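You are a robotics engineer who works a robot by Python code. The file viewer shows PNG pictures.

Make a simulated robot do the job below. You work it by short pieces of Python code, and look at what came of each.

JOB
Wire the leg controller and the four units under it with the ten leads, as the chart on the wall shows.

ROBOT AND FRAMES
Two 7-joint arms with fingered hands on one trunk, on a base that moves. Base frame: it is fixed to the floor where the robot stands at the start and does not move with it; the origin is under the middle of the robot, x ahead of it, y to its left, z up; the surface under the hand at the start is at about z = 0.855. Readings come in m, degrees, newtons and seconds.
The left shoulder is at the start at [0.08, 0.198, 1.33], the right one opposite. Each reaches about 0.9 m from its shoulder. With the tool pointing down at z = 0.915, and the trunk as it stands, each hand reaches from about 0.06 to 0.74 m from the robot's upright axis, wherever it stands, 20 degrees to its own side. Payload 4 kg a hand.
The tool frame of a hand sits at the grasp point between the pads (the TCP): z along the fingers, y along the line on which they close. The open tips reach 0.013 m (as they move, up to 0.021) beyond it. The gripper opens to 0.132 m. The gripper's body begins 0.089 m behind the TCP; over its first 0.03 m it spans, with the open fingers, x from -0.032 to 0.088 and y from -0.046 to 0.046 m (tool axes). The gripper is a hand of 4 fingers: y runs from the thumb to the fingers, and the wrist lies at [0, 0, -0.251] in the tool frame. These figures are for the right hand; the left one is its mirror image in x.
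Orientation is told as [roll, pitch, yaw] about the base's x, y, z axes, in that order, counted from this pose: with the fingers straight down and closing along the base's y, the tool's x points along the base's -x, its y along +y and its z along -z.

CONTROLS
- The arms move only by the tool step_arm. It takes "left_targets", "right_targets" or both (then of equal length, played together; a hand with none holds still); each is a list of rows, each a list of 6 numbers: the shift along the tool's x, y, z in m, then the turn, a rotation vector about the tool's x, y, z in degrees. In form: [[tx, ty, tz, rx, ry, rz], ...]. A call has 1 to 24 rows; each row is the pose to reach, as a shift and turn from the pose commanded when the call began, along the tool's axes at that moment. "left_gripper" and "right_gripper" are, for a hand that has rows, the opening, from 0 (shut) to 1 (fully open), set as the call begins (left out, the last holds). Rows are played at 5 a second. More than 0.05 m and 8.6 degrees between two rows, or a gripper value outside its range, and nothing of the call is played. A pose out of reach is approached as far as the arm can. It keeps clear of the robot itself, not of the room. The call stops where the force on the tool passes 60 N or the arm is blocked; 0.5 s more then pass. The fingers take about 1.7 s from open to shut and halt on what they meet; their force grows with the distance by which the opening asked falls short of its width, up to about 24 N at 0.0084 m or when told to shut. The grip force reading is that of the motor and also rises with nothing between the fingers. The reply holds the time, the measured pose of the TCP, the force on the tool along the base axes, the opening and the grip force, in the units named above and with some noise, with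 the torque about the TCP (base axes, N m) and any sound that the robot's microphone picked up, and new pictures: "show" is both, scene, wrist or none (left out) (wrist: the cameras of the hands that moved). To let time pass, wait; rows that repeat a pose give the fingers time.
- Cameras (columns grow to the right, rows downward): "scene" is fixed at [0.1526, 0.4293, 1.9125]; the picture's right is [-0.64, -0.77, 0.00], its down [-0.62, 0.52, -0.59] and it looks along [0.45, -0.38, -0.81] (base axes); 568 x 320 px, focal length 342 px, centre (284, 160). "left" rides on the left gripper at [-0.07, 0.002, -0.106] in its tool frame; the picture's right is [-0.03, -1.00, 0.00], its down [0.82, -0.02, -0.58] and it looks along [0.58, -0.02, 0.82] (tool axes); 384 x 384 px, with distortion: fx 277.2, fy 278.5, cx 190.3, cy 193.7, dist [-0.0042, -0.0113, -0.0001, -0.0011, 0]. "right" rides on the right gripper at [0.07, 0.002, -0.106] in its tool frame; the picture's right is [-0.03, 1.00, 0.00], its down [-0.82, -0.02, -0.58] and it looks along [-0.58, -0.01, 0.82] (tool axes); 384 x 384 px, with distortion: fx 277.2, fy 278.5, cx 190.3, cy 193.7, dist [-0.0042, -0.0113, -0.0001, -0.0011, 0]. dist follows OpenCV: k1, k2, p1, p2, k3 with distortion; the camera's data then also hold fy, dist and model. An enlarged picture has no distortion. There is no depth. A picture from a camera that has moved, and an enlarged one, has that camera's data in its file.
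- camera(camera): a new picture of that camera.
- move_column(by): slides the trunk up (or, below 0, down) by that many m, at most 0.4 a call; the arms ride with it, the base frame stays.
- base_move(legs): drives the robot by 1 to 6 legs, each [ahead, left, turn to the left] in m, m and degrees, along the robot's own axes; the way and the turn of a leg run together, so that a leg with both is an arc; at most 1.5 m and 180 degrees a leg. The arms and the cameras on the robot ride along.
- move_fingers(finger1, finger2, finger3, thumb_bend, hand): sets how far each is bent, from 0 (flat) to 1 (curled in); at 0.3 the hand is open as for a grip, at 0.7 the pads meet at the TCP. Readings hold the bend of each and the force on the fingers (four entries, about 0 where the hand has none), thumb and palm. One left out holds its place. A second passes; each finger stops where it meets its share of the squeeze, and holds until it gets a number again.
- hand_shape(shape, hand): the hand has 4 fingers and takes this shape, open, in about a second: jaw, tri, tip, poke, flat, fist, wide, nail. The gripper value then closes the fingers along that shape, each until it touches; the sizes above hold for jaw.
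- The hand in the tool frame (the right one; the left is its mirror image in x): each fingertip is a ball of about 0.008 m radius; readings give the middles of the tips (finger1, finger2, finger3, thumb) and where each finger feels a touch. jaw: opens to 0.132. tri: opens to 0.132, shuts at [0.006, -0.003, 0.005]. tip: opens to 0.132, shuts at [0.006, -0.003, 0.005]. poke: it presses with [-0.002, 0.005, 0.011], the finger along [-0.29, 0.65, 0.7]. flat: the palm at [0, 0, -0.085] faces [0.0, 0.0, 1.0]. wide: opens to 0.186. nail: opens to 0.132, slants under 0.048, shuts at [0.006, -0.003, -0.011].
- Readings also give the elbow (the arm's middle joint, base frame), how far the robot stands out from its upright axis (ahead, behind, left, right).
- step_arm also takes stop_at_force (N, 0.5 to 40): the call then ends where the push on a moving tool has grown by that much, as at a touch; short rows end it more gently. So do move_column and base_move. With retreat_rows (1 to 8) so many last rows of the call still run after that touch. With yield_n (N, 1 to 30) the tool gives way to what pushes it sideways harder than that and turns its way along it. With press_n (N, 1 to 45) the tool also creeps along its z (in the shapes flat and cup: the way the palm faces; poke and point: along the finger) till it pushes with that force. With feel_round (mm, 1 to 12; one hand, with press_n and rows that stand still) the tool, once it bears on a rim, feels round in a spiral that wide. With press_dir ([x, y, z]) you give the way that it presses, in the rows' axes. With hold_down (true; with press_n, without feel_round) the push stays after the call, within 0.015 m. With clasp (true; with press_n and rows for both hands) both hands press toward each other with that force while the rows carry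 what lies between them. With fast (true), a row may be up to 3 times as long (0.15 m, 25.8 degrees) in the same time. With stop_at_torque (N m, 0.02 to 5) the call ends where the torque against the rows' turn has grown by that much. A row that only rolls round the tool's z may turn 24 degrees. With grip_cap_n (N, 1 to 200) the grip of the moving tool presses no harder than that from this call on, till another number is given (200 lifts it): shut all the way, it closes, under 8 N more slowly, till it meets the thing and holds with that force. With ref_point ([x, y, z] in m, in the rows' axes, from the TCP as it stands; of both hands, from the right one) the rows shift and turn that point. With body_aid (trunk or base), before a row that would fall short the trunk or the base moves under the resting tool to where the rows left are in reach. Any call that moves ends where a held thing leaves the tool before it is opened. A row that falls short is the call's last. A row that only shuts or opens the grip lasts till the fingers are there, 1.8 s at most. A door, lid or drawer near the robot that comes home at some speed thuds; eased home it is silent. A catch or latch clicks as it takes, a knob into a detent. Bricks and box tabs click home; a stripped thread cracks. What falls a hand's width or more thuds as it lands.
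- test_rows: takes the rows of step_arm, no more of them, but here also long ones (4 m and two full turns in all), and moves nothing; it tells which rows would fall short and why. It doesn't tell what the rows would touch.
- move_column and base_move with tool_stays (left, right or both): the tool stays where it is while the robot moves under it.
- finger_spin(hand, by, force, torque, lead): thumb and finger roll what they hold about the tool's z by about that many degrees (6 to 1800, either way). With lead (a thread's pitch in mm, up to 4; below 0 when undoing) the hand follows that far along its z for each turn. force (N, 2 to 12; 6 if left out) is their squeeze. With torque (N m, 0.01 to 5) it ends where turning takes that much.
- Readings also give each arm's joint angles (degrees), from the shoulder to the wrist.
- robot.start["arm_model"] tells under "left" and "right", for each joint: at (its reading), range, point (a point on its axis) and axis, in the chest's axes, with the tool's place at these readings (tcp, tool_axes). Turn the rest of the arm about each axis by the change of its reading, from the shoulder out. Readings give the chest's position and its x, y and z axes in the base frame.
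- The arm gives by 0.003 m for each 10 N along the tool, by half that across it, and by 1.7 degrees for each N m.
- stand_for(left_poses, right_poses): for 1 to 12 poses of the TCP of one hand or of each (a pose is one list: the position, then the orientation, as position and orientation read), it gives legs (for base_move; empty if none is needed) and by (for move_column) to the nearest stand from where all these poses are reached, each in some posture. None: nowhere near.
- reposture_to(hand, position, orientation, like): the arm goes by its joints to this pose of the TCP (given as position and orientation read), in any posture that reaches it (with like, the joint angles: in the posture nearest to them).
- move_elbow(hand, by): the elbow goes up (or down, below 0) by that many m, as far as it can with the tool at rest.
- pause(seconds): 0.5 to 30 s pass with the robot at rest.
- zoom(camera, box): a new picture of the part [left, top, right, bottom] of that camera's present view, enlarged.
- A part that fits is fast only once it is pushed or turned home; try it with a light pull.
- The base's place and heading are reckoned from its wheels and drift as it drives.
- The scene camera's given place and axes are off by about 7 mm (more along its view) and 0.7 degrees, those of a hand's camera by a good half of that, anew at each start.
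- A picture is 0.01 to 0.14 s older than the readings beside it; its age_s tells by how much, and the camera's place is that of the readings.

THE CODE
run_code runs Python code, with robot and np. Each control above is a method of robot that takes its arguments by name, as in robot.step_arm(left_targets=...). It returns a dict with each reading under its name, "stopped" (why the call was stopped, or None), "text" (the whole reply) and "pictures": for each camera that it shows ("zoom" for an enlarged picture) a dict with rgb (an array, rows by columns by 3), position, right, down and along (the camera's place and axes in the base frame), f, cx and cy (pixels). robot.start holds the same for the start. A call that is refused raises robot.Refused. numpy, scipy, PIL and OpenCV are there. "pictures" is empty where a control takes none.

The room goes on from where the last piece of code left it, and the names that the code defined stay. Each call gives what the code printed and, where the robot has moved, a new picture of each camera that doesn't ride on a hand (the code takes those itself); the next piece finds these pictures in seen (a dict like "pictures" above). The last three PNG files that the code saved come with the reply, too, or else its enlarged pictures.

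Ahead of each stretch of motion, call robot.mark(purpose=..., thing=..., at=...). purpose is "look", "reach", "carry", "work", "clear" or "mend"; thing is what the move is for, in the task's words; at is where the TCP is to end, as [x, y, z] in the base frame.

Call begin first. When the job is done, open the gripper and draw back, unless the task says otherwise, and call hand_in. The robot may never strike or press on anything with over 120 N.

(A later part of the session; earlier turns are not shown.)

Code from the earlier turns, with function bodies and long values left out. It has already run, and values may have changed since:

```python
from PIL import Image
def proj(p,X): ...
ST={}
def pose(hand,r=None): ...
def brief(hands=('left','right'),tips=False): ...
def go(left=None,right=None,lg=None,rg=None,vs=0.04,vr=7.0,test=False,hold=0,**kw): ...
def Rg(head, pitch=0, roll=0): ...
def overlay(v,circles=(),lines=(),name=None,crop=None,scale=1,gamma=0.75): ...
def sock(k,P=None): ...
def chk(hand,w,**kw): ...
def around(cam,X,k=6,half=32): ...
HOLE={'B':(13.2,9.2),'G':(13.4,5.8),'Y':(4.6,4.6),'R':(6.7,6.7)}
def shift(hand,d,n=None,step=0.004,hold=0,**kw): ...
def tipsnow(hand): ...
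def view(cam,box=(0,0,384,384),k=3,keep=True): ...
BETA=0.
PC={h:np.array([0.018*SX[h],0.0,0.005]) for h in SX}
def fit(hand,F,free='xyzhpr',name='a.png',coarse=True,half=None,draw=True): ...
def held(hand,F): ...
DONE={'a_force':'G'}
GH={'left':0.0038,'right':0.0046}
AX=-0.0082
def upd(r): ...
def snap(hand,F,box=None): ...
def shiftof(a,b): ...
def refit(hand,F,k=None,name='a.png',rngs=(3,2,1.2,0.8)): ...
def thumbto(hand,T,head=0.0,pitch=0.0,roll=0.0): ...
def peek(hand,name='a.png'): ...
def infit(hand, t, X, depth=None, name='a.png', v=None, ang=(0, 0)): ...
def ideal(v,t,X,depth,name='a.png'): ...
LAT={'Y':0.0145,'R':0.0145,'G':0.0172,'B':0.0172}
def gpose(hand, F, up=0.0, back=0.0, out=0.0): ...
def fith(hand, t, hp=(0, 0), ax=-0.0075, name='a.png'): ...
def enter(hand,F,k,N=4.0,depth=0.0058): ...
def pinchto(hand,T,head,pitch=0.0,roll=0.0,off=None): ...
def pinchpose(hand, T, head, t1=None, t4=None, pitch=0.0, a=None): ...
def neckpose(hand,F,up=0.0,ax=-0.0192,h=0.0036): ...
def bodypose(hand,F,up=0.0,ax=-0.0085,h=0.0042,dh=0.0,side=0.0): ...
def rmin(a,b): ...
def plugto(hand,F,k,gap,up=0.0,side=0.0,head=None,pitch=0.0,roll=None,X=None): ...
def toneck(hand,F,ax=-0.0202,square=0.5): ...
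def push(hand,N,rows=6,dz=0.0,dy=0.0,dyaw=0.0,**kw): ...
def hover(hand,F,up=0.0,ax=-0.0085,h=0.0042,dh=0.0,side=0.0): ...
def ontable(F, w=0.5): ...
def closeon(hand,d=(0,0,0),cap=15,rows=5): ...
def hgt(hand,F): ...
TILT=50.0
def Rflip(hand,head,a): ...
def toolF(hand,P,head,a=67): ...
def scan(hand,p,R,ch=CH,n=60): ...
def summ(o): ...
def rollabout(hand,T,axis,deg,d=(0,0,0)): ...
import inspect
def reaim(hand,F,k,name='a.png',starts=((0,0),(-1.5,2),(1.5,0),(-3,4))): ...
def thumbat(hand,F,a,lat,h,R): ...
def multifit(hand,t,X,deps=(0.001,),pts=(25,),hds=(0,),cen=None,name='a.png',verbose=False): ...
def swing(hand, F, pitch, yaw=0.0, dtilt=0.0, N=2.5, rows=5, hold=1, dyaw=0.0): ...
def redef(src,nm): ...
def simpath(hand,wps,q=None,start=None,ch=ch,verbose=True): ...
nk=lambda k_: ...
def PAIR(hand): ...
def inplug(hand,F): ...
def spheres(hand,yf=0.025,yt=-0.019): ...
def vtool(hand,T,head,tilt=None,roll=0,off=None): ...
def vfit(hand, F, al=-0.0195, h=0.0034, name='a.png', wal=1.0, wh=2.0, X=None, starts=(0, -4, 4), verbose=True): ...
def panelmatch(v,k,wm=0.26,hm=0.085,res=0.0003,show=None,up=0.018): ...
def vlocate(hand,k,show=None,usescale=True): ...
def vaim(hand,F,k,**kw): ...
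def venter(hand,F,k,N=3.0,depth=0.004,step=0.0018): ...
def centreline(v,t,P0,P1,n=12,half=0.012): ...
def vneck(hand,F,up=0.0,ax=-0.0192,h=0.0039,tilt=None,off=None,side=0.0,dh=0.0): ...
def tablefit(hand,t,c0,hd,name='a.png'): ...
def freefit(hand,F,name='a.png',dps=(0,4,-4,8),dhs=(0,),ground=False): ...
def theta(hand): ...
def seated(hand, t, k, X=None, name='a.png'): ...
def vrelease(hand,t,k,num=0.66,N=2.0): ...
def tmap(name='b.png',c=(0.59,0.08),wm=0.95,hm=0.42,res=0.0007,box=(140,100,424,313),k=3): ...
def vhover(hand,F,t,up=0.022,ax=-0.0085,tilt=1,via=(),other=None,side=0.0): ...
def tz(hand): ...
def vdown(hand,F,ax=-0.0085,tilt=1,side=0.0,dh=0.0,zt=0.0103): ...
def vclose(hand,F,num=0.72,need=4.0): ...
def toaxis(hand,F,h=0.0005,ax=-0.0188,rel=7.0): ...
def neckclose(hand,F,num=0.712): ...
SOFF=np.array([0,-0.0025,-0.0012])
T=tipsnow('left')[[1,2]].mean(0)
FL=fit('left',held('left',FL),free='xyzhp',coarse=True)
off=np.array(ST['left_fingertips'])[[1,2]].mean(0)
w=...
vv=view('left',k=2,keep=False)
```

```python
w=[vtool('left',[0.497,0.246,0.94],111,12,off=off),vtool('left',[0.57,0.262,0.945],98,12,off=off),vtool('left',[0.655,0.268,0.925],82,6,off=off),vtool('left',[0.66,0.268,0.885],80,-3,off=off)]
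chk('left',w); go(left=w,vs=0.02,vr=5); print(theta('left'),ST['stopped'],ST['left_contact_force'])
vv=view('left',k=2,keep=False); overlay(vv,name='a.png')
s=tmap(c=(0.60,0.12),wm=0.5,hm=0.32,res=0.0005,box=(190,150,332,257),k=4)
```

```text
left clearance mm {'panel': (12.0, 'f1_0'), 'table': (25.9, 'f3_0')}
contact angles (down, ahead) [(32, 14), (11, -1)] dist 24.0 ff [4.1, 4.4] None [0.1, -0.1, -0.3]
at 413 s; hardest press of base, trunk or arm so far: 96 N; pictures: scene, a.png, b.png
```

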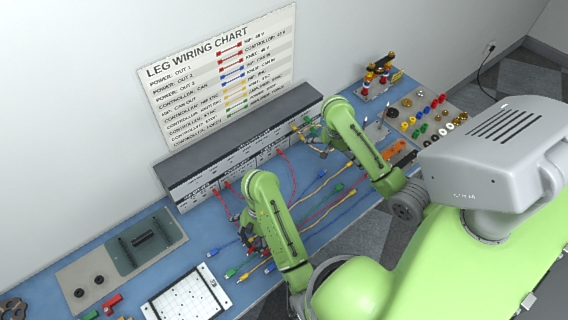

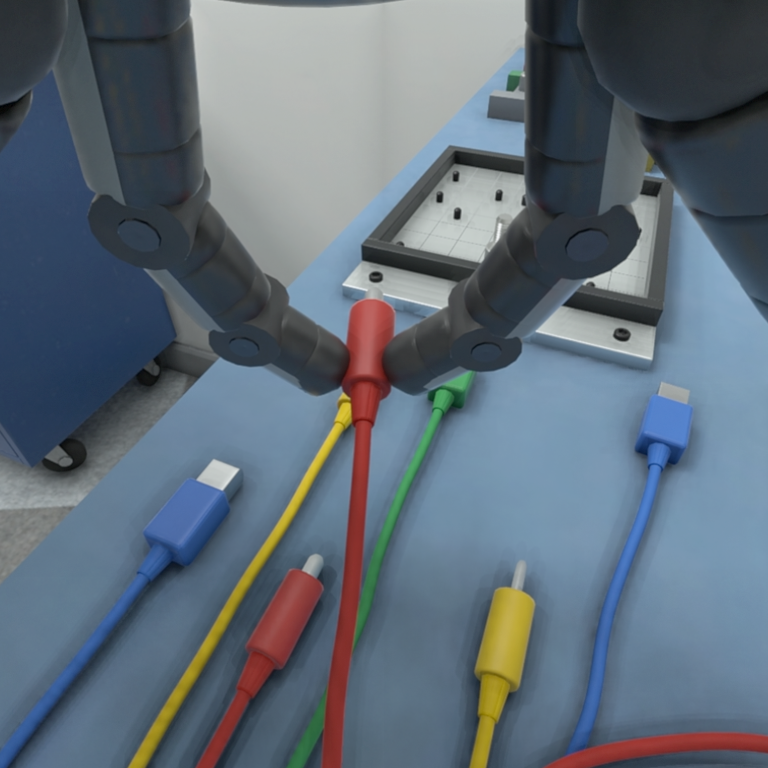

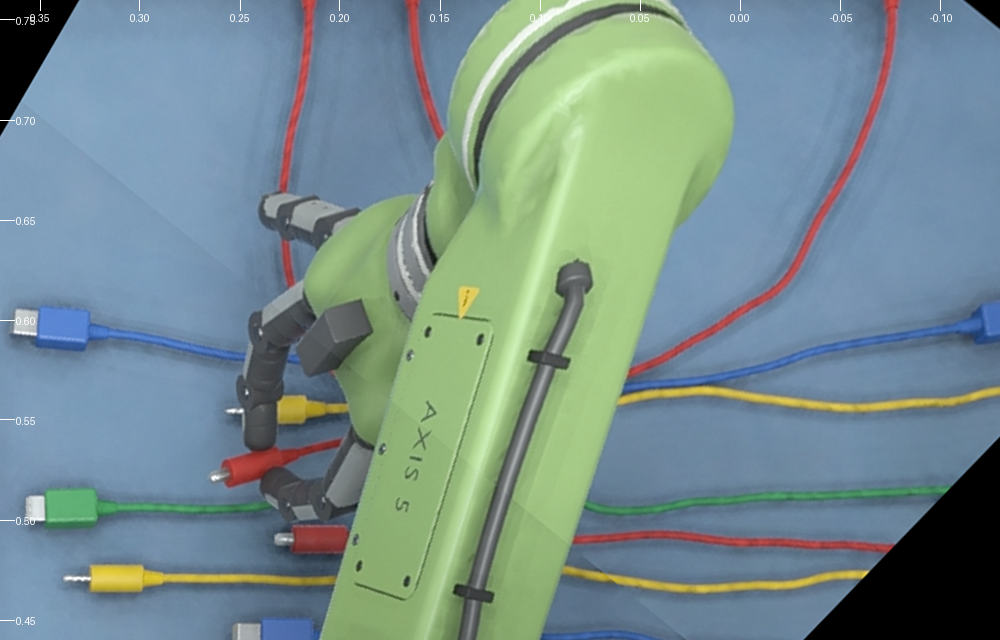

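```python
print(ST['text'])
```

```text
clock: 413.3
left_position: [0.5064, 0.2314, 0.9377]
left_orientation: [-0.3, 10.8, -69.4]
left_contact_force: [0.1, -0.1, -0.3]
left_ft_torque: [0.0, 0.02, -0.01]
left_opening: 0.1869
left_finger_force: 4.3
left_shape: fingers
left_bend: [0.03, 0.68, 0.66, 0.0]
left_finger forces: [0.0, 4.1, 4.4, 0.0, 0.0, 0.1]
left_fingertips: [[-0.018, 0.1013, -0.0109], [0.0182, 0.0106, 0.0059], [0.0178, -0.0133, 0.0082], [-0.018, -0.1012, -0.0136]]
left_touch: [-, [0.0196, 0.0051, 0.0093], [0.0177, -0.0069, 0.0094], -]
left_joint angles: [-13.1, -38.4, 96.3, 54.4, 64.1, -164.0, 103.6]
left_elbow: [0.2371, 0.2565, 1.1037]
left hand out of reach, approached as far as the arm can: row 2 (row 2: joint 3, 6 at its end (1 is at the shoulder); short by 0.007 m and 1.0 degrees)
right_position: [0.5736, -0.1545, 0.9991]
right_orientation: [0.1, -14.7, -70.0]
right_contact_force: [-0.2, 0.1, 0.1]
right_ft_torque: [-0.01, -0.02, -0.01]
right_opening: 0.188
right_finger_force: 0.0
right_shape: fingers
right_bend: [0.03, 0.66, 0.66, 0.0]
right_finger forces: [0.0, 0.0, 0.1, 0.0, 0.0, 0.0]
right_fingertips: [[0.0178, 0.1005, -0.0118], [-0.018, 0.0147, 0.0063], [-0.018, -0.0155, 0.0055], [0.019, -0.1009, -0.0136]]
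right_joint angles: [-5.3, -27.4, 96.3, 52.1, 52.1, -157.1, 45.7]
right_elbow: [0.2705, -0.1205, 1.116]
left joints allow a turn about the tool's z of: [270.0, -70.0]
trunk travel left (down, up): [-0.705, 0.135]
robot x, y, heading: [0.0984, 0.0685, -0.1]
stands out: [0.576, 0.275, 0.285, 0.275]
chest position: [0.1014, 0.07, 1.2924]
chest axes: [[1.0, -0.001, -0.0017], [0.001, 1.0, 0.0004], [0.0017, -0.0004, 1.0]]
hardest press of base, trunk or arm so far: 96 N
stops so far: 1
at 413 s; hardest press of base, trunk or arm so far: 96 N; pictures: none, as the robot has not moved
```

```python
redef(inspect.getsource(go).replace("        if r['stopped']:","        if 'out of reach' in r['text']: print([l for l in r['text'].split('\\n') if 'out of reach' in l]); break\n        if r['stopped']:"),'go')
w=[vtool('left',[0.57,0.262,0.934],98,11,off=off),vtool('left',[0.652,0.268,0.92],82,6,off=off),vtool('left',[0.66,0.268,0.885],80,-3,off=off)]
r=go(left=w,vs=0.02,vr=5,test=True)
if 'every row' in r['text']:
    go(left=w,vs=0.02,vr=5); print(theta('left'),ST['stopped'],ST['left_contact_force'],ST['chest position'])
    vv=view('left',k=2,keep=False); overlay(vv,name='a.png')
    s=tmap(c=(0.60,0.12),wm=0.5,hm=0.32,res=0.0005,box=(190,150,332,257),k=4)
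```

```text
10 rows: every row is in reach
left fingertips at the last pose, as now bent (base frame): [[0.755, 0.216, 0.905], [0.673, 0.266, 0.886], [0.649, 0.27, 0.884], [0.556, 0.251, 0.907]]
contact angles (down, ahead) [(33, 16), (6, 3)] dist 23.6 ff [4.1, 4.4] None [0.6, -0.1, -0.5] [0.1013, 0.071, 1.2965]
at 416 s; hardest press of base, trunk or arm so far: 96 N; pictures: scene, a.png, b.png
```

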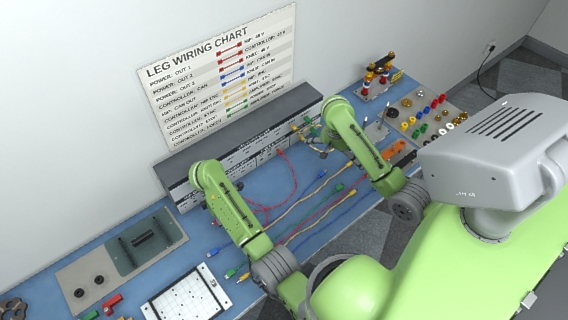

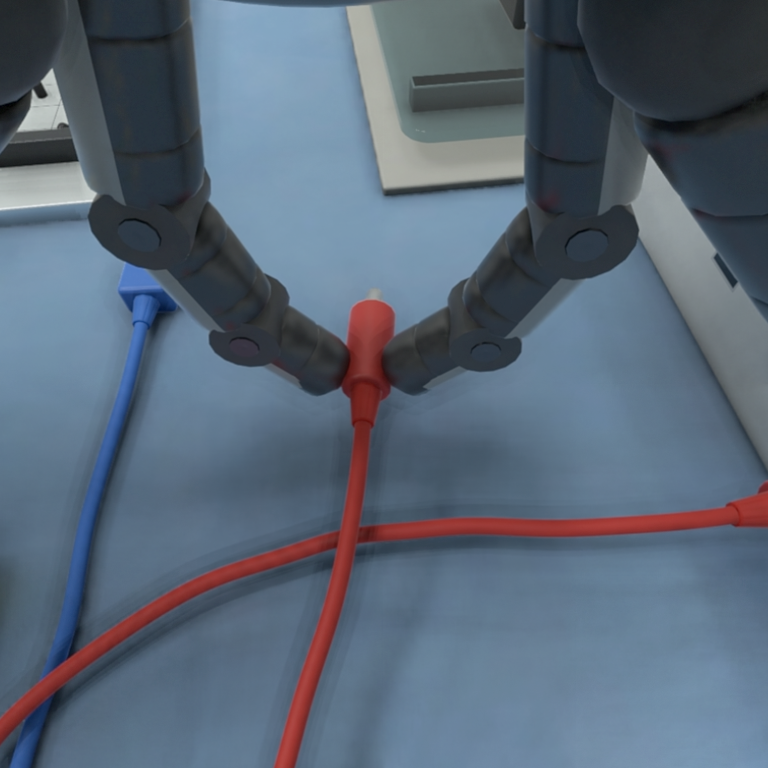

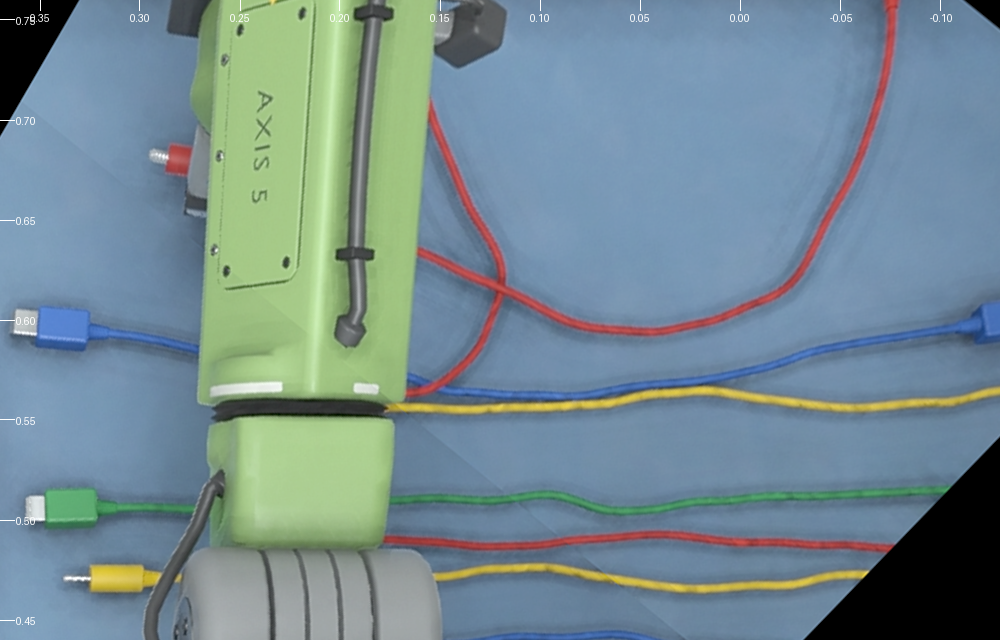

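```python
w=[vtool('left',[0.657,0.269,0.877],72,-7,off=off),vtool('left',[0.656,0.269,0.8652],71,-8,off=off)]
print((w[-1][0]+np.array(ST['left_fingertips'])@w[-1][1].T).round(3))
robot.mark(purpose='carry',thing='red plug onto the strand, to grip it on its axis',at=w[-1][0].tolist())
go(left=w,vs=0.007,vr=5); print(theta('left'),ST['stopped'],ST['left_contact_force'],tz('left'))
upd(robot.move_fingers(finger2=0.657,finger3=0.657,hand='left')); print(ST['left_fingertips'][1:3],ST['left_contact_force'],ST.get('left_touch'))
T=tipsnow('left')[[1,2]].mean(0); ang=np.array([71,-9,0.]); c=T-Rg(*ang)@[-0.008,0,0.005]
FL=freefit('left',dict(t='R',c=c,ang=ang),dhs=(0,6,-6))
vv=view('left',k=2,keep=False); overlay(vv,name='b.png')
```

```text
[[0.742 0.204 0.888]
 [0.667 0.265 0.867]
 [0.645 0.273 0.864]
 [0.551 0.271 0.891]]
contact angles (down, ahead) [(37, 8), (9, 1)] dist 23.6 ff [4.0, 4.3] None [0.6, -0.3, -0.3] [15.6 12.8]
[[0.0178, 0.017, 0.0048], [0.0186, -0.0172, 0.0047]] [-0.3, 0.1, 0.6] None
R [0.6578 0.2756 0.858 ] hp [69.3 -8.4] [[175, 49, 21]] px 0.19 tips [[-6.8, -17.3, 7.5], [-7.0, 16.9, 7.4]] front edge -0.1 neck 10.8 mm over table
at 418 s; hardest press of base, trunk or arm so far: 96 N; pictures: scene, a.png, b.png
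```

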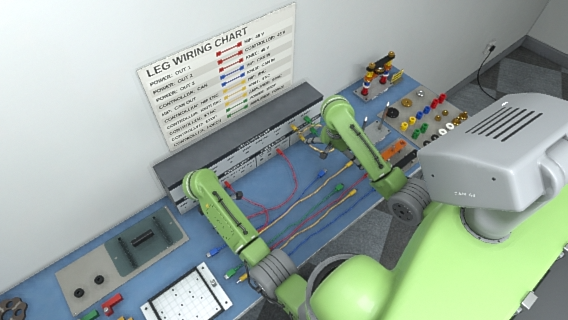

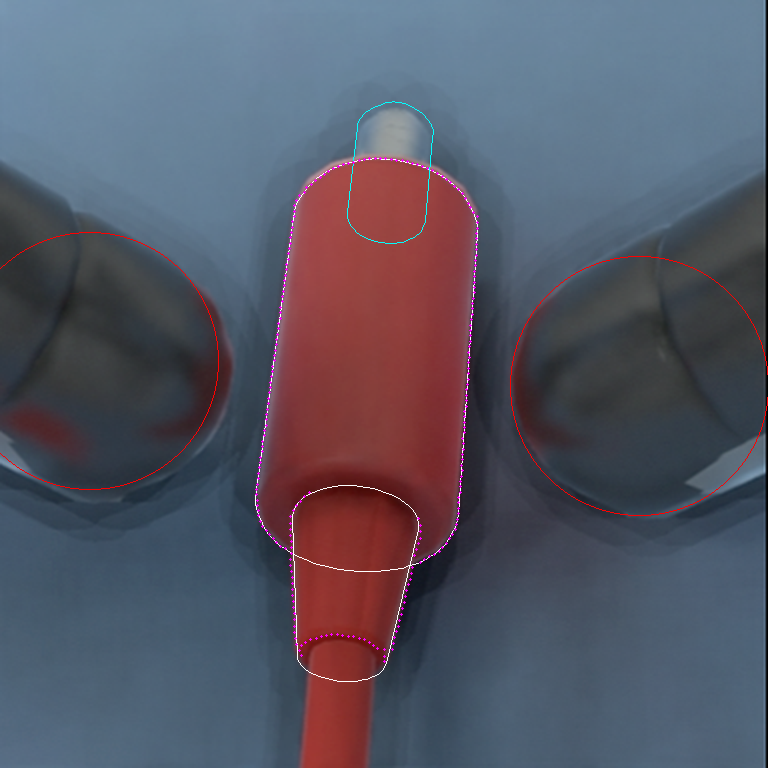

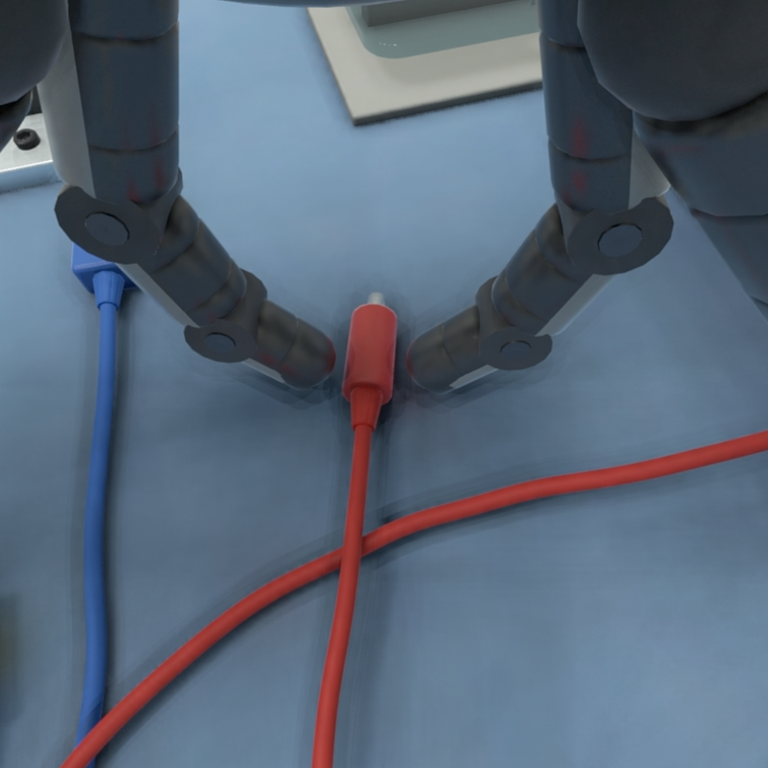

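```python
FL=toaxis('left',FL,h=0.0006)
q=inplug('left',FL).mean(0); print(q)
if -0.3<q[2]<1.9 and abs(q[1])<1.5 and -20.5<q[0]<-17.5: FL=neckclose('left',FL)
```

```text
[-0.1, -0.2, 0.3] None [11.7 12.2]
R [0.6585 0.2771 0.8576] hp [69.3 -7.5] [[174, 63, 21]] px 0.31 tips [[-19.9, -15.4, 1.5], [-19.2, 15.8, 2.1]] front edge -0.4 neck 10.1 mm over table
[-19.55   0.2    1.8 ]
contact angles (down, ahead) [(10, 5), (-10, 8)] dist 18.1 ff [6.8, 6.9] [[0.0181, 0.009, 0.0057], [0.018, -0.0091, 0.0065]] [-0.1, -0.3, 0.1]
  held R hpr [68.9 -6.8  0. ] [[132, 28, 12]] px 0.20 pinch in plug [-20.    0.5   0.9] dist 18.1 ff [6.8, 6.9]
at 420 s; hardest press of base, trunk or arm so far: 96 N; pictures: scene, a.png
```

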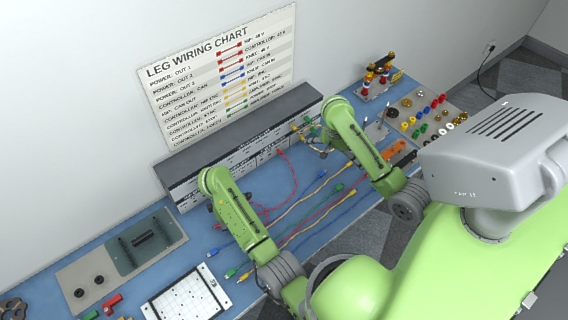

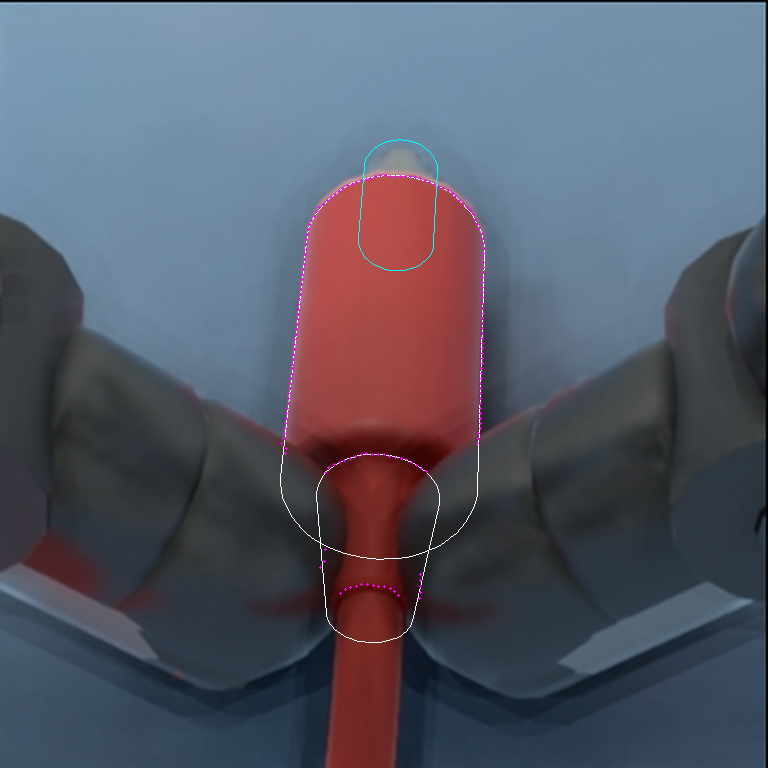

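```python
k='p_3'; off=np.array(ST['left_fingertips'])[[1,2]].mean(0); T=tipsnow('left')[[1,2]].mean(0)
w=[vtool('left',T+[0.002,0,0.03],64,3,off=off),vtool('left',[0.69,0.235,0.903],25,6,off=off),vtool('left',[0.715,0.16,0.903],-10,6.5,off=off),vtool('left',[0.715,0.085,0.895],-12,6.5,off=off),vtool('left',sock(k)+SOFF+[-0.058,0,0.0005],0.3,6.5,off=off)]
chk('left',w); r=go(left=w,vs=0.02,vr=7,test=True)
if 'every row' in r['text']:
    robot.mark(purpose='carry',thing='red plug to POWER OUT 3',at=w[-1][0].tolist())
    go(left=w,vs=0.02,vr=7,hold=1); print(theta('left'),ST['stopped'],ST['left_contact_force'])
    NECK=dict(al=-0.0198,h=0.0007,wh=0.7); FL=vaim('left',FL,k,**NECK); overlay(FL['vs'],name='b.png')
```

```text
left clearance mm {'table': (7.4, 'f3_0')}
18 rows: every row is in reach
left fingertips at the last pose, as now bent (base frame): [[0.68, -0.044, 0.891], [0.717, 0.048, 0.879], [0.717, 0.066, 0.879], [0.678, 0.158, 0.895]]
contact angles (down, ahead) [(1, 13), (-2, 4)] dist 18.1 ff [6.9, 6.9] None [-0.1, -0.9, 0.1]
  p_3 match [1.46 1.2 ] scale -0.79% roll -0.03 cc 0.93 area 49 | seen ([1.46, 0.74], np.float64(6.8), np.float64(6.5)) -> off map (x,y,z) [ 1.23 -1.38 -1.53]
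  held R hpr [-1.  -0.5  0. ] [[130, 24, 7]] px 0.19 pinch in plug [-20.1   0.4   0.9] dist 18.1 ff [6.9, 6.9]
  tip rel (in,left,up) [-16.65  -3.16  -1.85]
at 425 s; hardest press of base, trunk or arm so far: 96 N; pictures: scene, a.png, b.png
```

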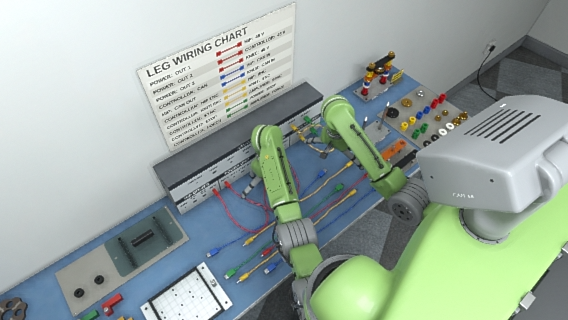

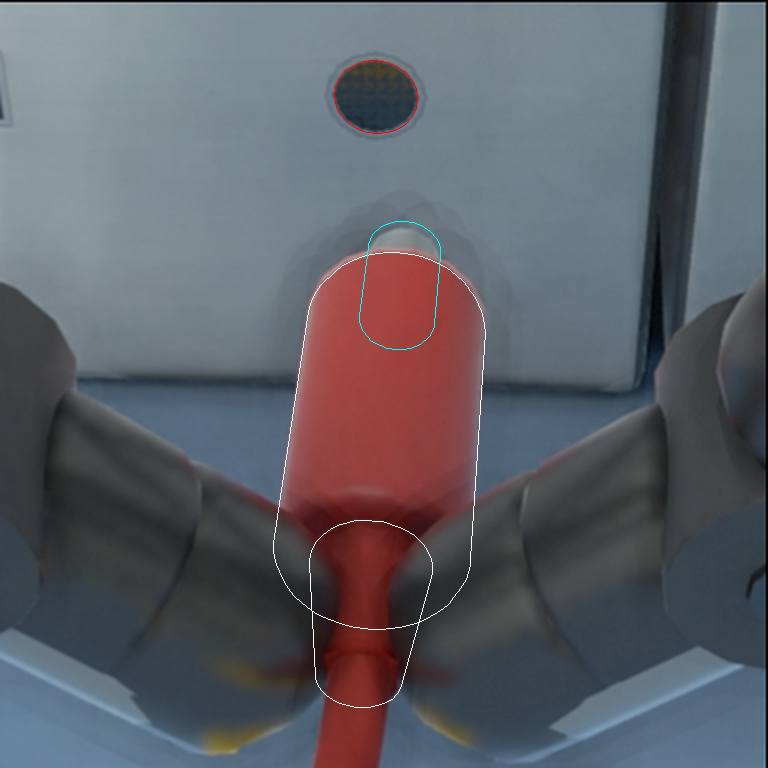

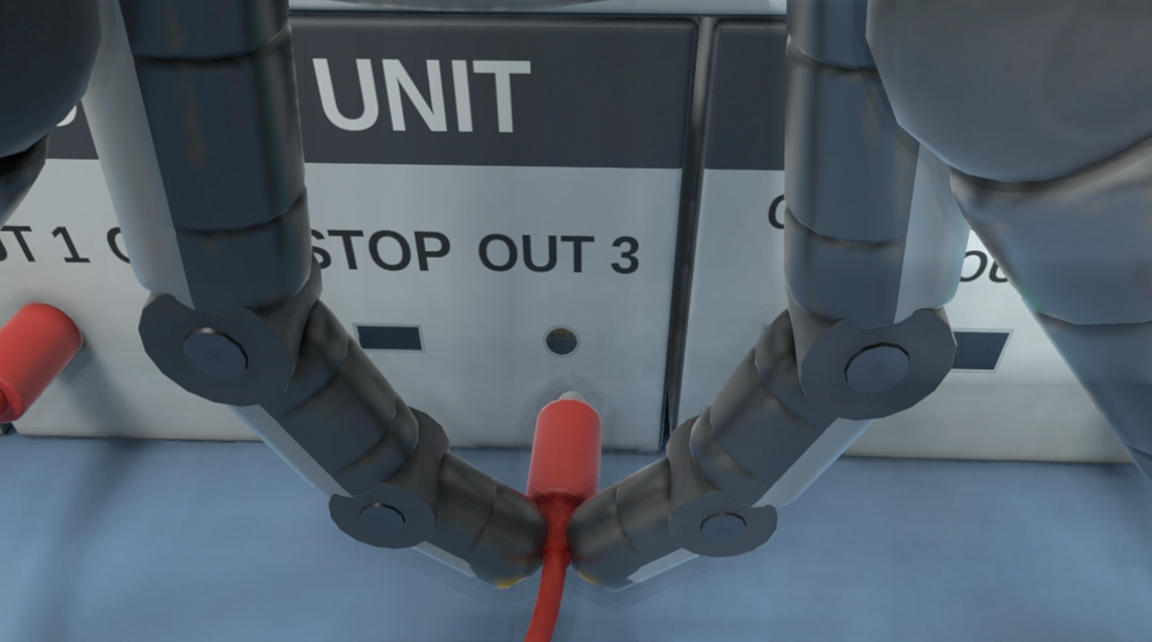

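```python
go(left=[plugto('left',FL,k,0.003,X=FL['X'])],vs=0.008,hold=2); FL=vaim('left',FL,k,**NECK)
if np.abs(FL['e'][1:]).max()<0.0015: FL=venter('left',FL,k,N=4.0,depth=0.005,**NECK); print(((tipsnow('left')[[1,2]].mean(0)-FL['X'])*1000).round(1))
```

```text
p_3 match [2.49 1.37] scale -0.52% roll -0.21 cc 0.92 area 46 -> off map (x,y,z) [ 0.73 -2.32 -1.54]
  held R hpr [-0.2 -0.7  0. ] [[130, 18, 15]] px 0.18 pinch in plug [-20.3   0.5   0.6] dist 18.1 ff [6.9, 6.9]
  tip rel (in,left,up) [-2.5   0.04 -0.69]
enter: moved [ 4.7  0.3 -0.6] F [-2.3, 0.3, -0.5] ff [0.1, 7.1, 7.1, 0.1, 0.0, 0.0] [] stopped in row 5 ( of 5 [None, [0.0184, 0.0043, 0.0062], [0.0194, -0.0027, 0.0064], None]
   contact angles (down, ahead) [(6, 4), (-1, 12)] dist 18.1 ff [7.1, 7.1]
  p_3 match [1.98 1.66] scale -0.14% roll -0.22 cc 0.91 area 45 -> off map (x,y,z) [ 0.18 -1.83 -1.45]
  held R hpr [-0.2  2.2  0. ] [[129, 17, 10]] px 0.16 pinch in plug [-20.1   0.5   0.8] dist 18.1 ff [7.1, 7.1]
  tip rel (in,left,up) [ 2.56 -0.03  0.54]
[-40.    0.5  -0.3]
at 427 s; hardest press of base, trunk or arm so far: 96 N; pictures: scene, a.png
```

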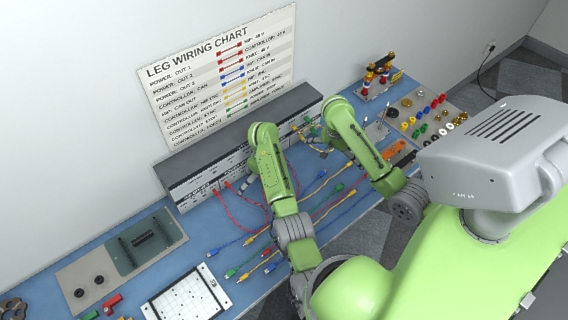

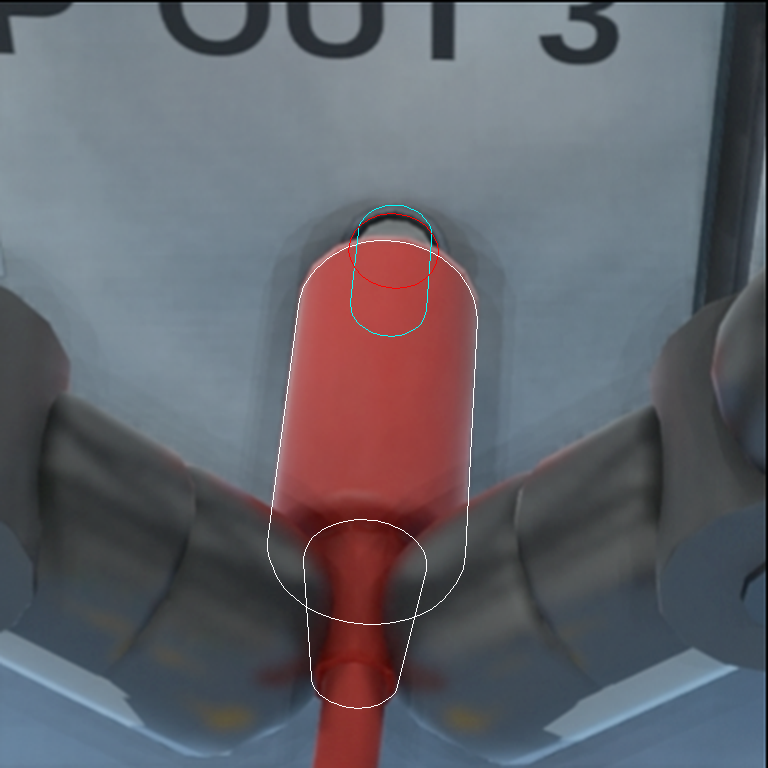

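```python
ok=push('left',16,rows=10,dz=0.0018,dy=0.0); print(theta('left'))
if ok:
    F=vrelease('left','R',k)
else:
    X,v=vlocate('left',k); print(((tipsnow('left')[[1,2]].mean(0)-X)*1000).round(1))
    F=multifit('left','R',X,deps=(0.005,0.0075,0.010),pts=(-2,1,3),hds=(0,),cen=X+[-0.02,0,0])
```

```text
push: moved [ 8.2 -0.6  4.6] F [-10.5, -0.5, 0.4] mean [-9.37, -0.11, -0.22] ff [0.0, 9.7, 8.4, 0.0, 0.0, 0.0] ['heard: snap'] None [None, [0.0209, 0.0035, 0.0049], [0.0207, -0.0046, 0.0049], None]
  tips to panel mm [66.8 31.3 31.7 71.5] [[-0.018, 0.1013, -0.0109], [0.0179, 0.0088, 0.0044], [0.018, -0.0097, 0.0038], [-0.018, -0.1012, -0.0136]]
contact angles (down, ahead) [(5, 30), (12, 28)] dist 18.5 ff [9.7, 8.4]
pull: moved mm [-1.8  0.7  0.6] F [3.1, 0.5, -1.6] mean [1.17, -0.29, -0.91] [] None
[[0.018, 0.0155, 0.0054], [0.0175, -0.0157, 0.0054]] [0.5, -0.6, -0.6] None
  p_3 match [1.69 1.52] scale +0.00% roll -0.17 cc 0.91 area 51 -> off map (x,y,z) [-0.01 -1.56 -1.16]
  p_3: in by 10.8 of 9.5 mm [[164, 35, 4]] px 0.67
at 432 s; hardest press of base, trunk or arm so far: 96 N; pictures: scene, a.png
```

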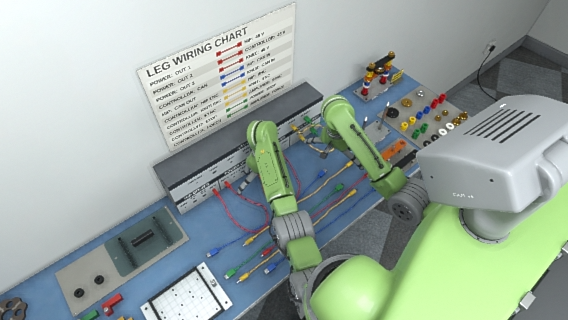

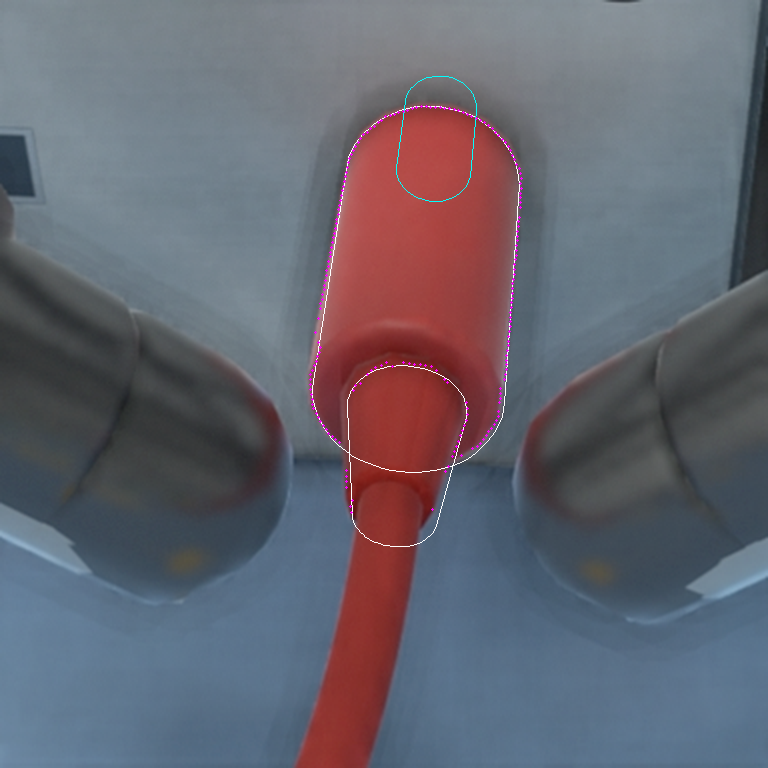

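```python
DONE['p_3']='R'; p,R=pose('left')
w=[(p+[-0.006,0,0.025],R),vtool('left',[0.69,0.10,0.95],5,10),vtool('left',[0.60,0.36,0.985],80,28)]
chk('left',w); r=go(left=w,test=True)
robot.mark(purpose='clear',thing='red plug in POWER OUT 3',at=w[-1][0].tolist())
go(left=w,vs=0.04,vr=8); brief()
s=tmap(c=(0.61,0.08),wm=0.72,hm=0.36,res=0.00055)
print(PC,BETA,TILT,GH,AX,LAT)
```

```text
left clearance mm {'panel': (14.6, 'box'), 'table': (29.8, 'f2_0')}
14 rows: every row is in reach
left fingertips at the last pose, as now bent (base frame): [[0.694, 0.304, 0.983], [0.616, 0.357, 0.986], [0.586, 0.363, 0.986], [0.495, 0.338, 0.986]]
t 435.3 stopped: None
  left [0.5989 0.3419 0.9813] [0.0, 28.0, -100.1] F [0.3, 0.4, -0.7] open 0.1869 grip 0.1 ff [0.1, 0.1, 0.0, 0.0, 0.0, 0.0] q [  -6.  -18.   79.   57.   31. -150.   44.]
  right [ 0.5734 -0.1545  0.9982] [0.0, -14.7, -70.1] F [0.5, -0.3, 0.3] open 0.188 grip 0.1 ff [0.1, 0.0, 0.1, 0.0, 0.0, 0.1] q [  -5.  -27.   96.   53.   52. -157.   46.]
   ["left joints allow a turn about the tool's z of: [220.0, -130.0]", 'hardest press of base, trunk or arm so far: 96 N', 'stops so far: 1']
{'right': array([0.018, 0.   , 0.005]), 'left': array([-0.018,  0.   ,  0.005])} 0.0 50.0 {'left': 0.0038, 'right': 0.0046} -0.0082 {'Y': 0.0145, 'R': 0.0145, 'G': 0.0172, 'B': 0.0172}
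at 435 s; hardest press of base, trunk or arm so far: 96 N; pictures: scene, b.png
```

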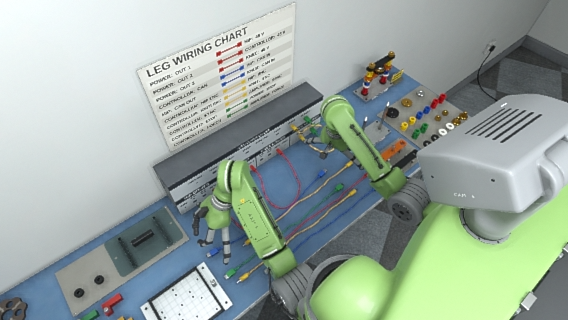

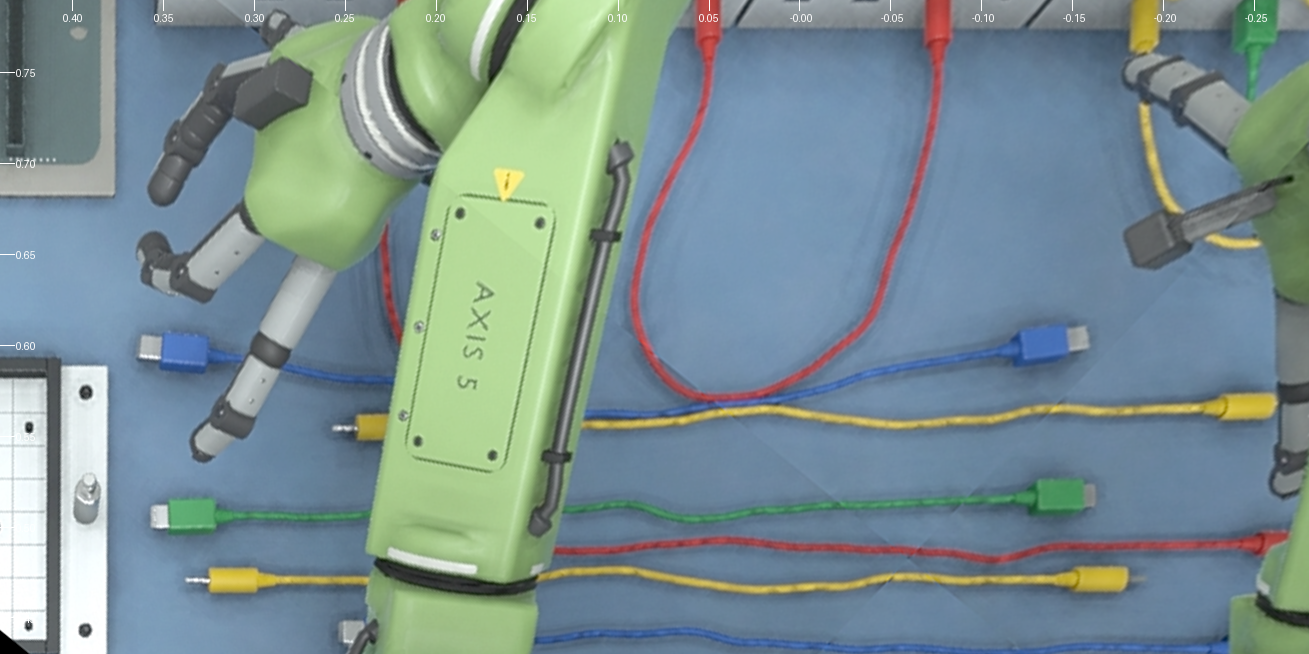

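```python
import inspect
print(TILT,BETA,PC,HOLE)
s=tmap('b.png')
brief()
```

```text
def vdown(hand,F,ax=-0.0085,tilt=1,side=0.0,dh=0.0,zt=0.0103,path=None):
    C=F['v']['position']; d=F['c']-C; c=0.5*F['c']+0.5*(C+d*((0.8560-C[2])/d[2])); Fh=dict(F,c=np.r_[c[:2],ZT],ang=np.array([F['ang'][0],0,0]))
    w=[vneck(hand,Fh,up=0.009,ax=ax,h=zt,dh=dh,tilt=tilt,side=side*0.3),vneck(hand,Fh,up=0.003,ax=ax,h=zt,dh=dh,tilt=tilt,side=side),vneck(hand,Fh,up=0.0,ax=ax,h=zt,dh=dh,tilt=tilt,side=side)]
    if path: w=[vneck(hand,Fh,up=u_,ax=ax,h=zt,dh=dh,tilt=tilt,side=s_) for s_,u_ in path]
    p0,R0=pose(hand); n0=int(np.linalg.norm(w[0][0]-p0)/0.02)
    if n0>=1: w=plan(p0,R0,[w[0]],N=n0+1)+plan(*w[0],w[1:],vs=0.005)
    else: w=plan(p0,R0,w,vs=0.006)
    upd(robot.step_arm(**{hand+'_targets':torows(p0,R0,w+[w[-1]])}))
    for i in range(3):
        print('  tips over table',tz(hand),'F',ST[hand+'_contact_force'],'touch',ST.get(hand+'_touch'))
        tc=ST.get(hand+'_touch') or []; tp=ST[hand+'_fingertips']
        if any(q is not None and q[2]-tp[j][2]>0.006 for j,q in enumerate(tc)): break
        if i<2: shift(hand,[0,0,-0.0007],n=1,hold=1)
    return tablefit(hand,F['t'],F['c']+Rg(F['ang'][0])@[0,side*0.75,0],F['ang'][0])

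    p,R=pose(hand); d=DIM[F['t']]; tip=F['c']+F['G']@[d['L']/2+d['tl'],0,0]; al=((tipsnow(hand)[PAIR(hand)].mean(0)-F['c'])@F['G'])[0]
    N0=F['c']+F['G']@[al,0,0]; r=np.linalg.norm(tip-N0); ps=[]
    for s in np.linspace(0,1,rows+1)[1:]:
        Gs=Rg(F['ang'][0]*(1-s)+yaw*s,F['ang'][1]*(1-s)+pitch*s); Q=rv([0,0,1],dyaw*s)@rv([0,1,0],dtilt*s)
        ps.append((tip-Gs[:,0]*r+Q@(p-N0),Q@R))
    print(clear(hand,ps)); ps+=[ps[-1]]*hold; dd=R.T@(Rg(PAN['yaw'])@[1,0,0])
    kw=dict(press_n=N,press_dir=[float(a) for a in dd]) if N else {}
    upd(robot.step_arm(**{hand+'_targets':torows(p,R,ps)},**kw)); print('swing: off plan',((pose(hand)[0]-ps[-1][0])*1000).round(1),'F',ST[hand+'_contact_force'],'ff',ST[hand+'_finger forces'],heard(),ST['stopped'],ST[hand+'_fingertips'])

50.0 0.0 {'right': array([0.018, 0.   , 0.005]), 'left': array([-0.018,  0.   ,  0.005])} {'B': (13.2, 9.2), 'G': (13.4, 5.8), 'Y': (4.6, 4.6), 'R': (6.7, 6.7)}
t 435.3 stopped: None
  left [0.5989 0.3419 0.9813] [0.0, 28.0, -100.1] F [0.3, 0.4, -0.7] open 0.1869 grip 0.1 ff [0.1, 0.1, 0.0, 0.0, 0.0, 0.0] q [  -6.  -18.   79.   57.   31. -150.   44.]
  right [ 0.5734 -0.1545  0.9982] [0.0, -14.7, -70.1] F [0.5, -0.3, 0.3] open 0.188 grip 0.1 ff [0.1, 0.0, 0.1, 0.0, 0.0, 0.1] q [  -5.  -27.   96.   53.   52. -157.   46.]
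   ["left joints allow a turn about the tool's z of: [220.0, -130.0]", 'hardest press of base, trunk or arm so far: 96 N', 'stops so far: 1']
at 435 s; hardest press of base, trunk or arm so far: 96 N; pictures: b.png
```

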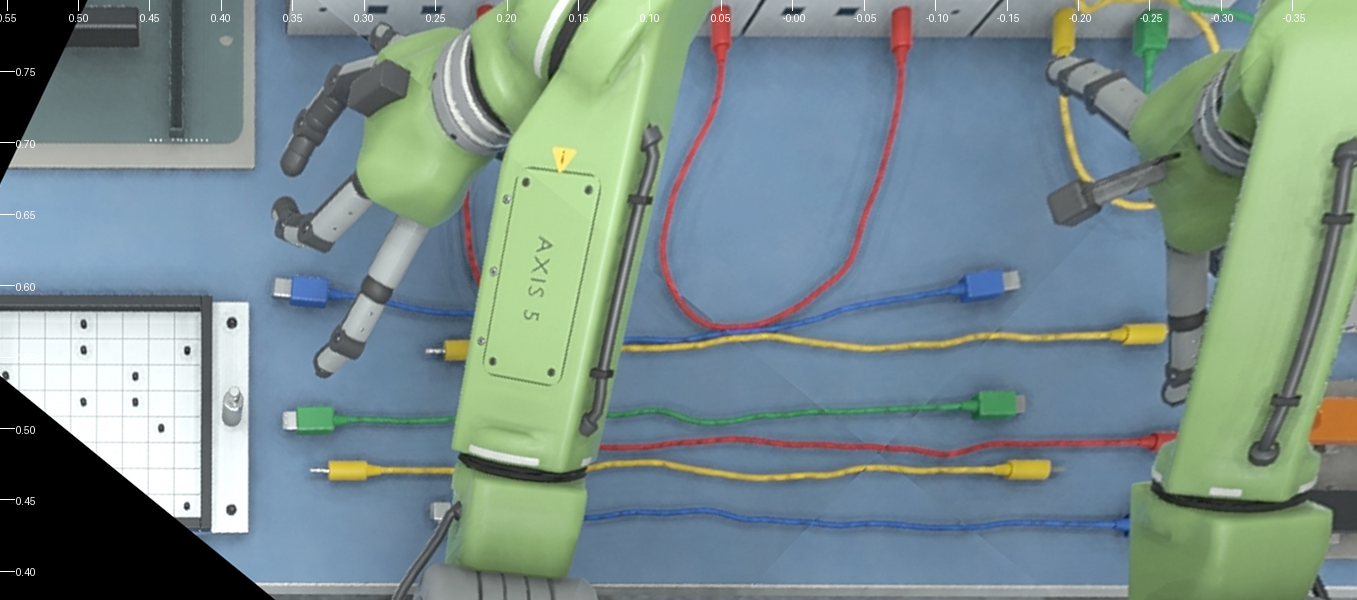

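```python
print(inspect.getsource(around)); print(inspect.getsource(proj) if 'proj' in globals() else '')
ims=[]
for P in [(0.594,0.339,0.856),(0.598,-0.129,0.856),sock('k_canin'),sock('c_can')]:
    v=around('scene',np.array(P),k=6,half=24) if False else None
s=tmap('b.png',c=(0.60,0.33),wm=0.1,hm=0.06,res=0.00015,box=(140,100,424,313),k=3) if False else None
r=robot.camera(camera='scene'); Image.fromarray(r['pictures']['scene']['rgb']).resize((1136,640),Image.LANCZOS).save('a.png')
l=robot.camera(camera='left')['pictures']['left']['rgb']; rr=robot.camera(camera='right')['pictures']['right']['rgb']
Image.fromarray(np.hstack([l,rr])).resize((1536,768),Image.LANCZOS).save('b.png')
```

```text
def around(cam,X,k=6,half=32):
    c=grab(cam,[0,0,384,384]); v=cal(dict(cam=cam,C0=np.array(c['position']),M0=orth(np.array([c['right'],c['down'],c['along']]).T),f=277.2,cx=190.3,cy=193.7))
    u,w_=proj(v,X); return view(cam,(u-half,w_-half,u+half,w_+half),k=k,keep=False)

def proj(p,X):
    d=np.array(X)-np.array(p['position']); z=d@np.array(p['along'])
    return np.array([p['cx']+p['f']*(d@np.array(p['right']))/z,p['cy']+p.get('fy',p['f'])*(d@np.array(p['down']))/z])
at 435 s; hardest press of base, trunk or arm so far: 96 N; pictures: a.png, b.png
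```

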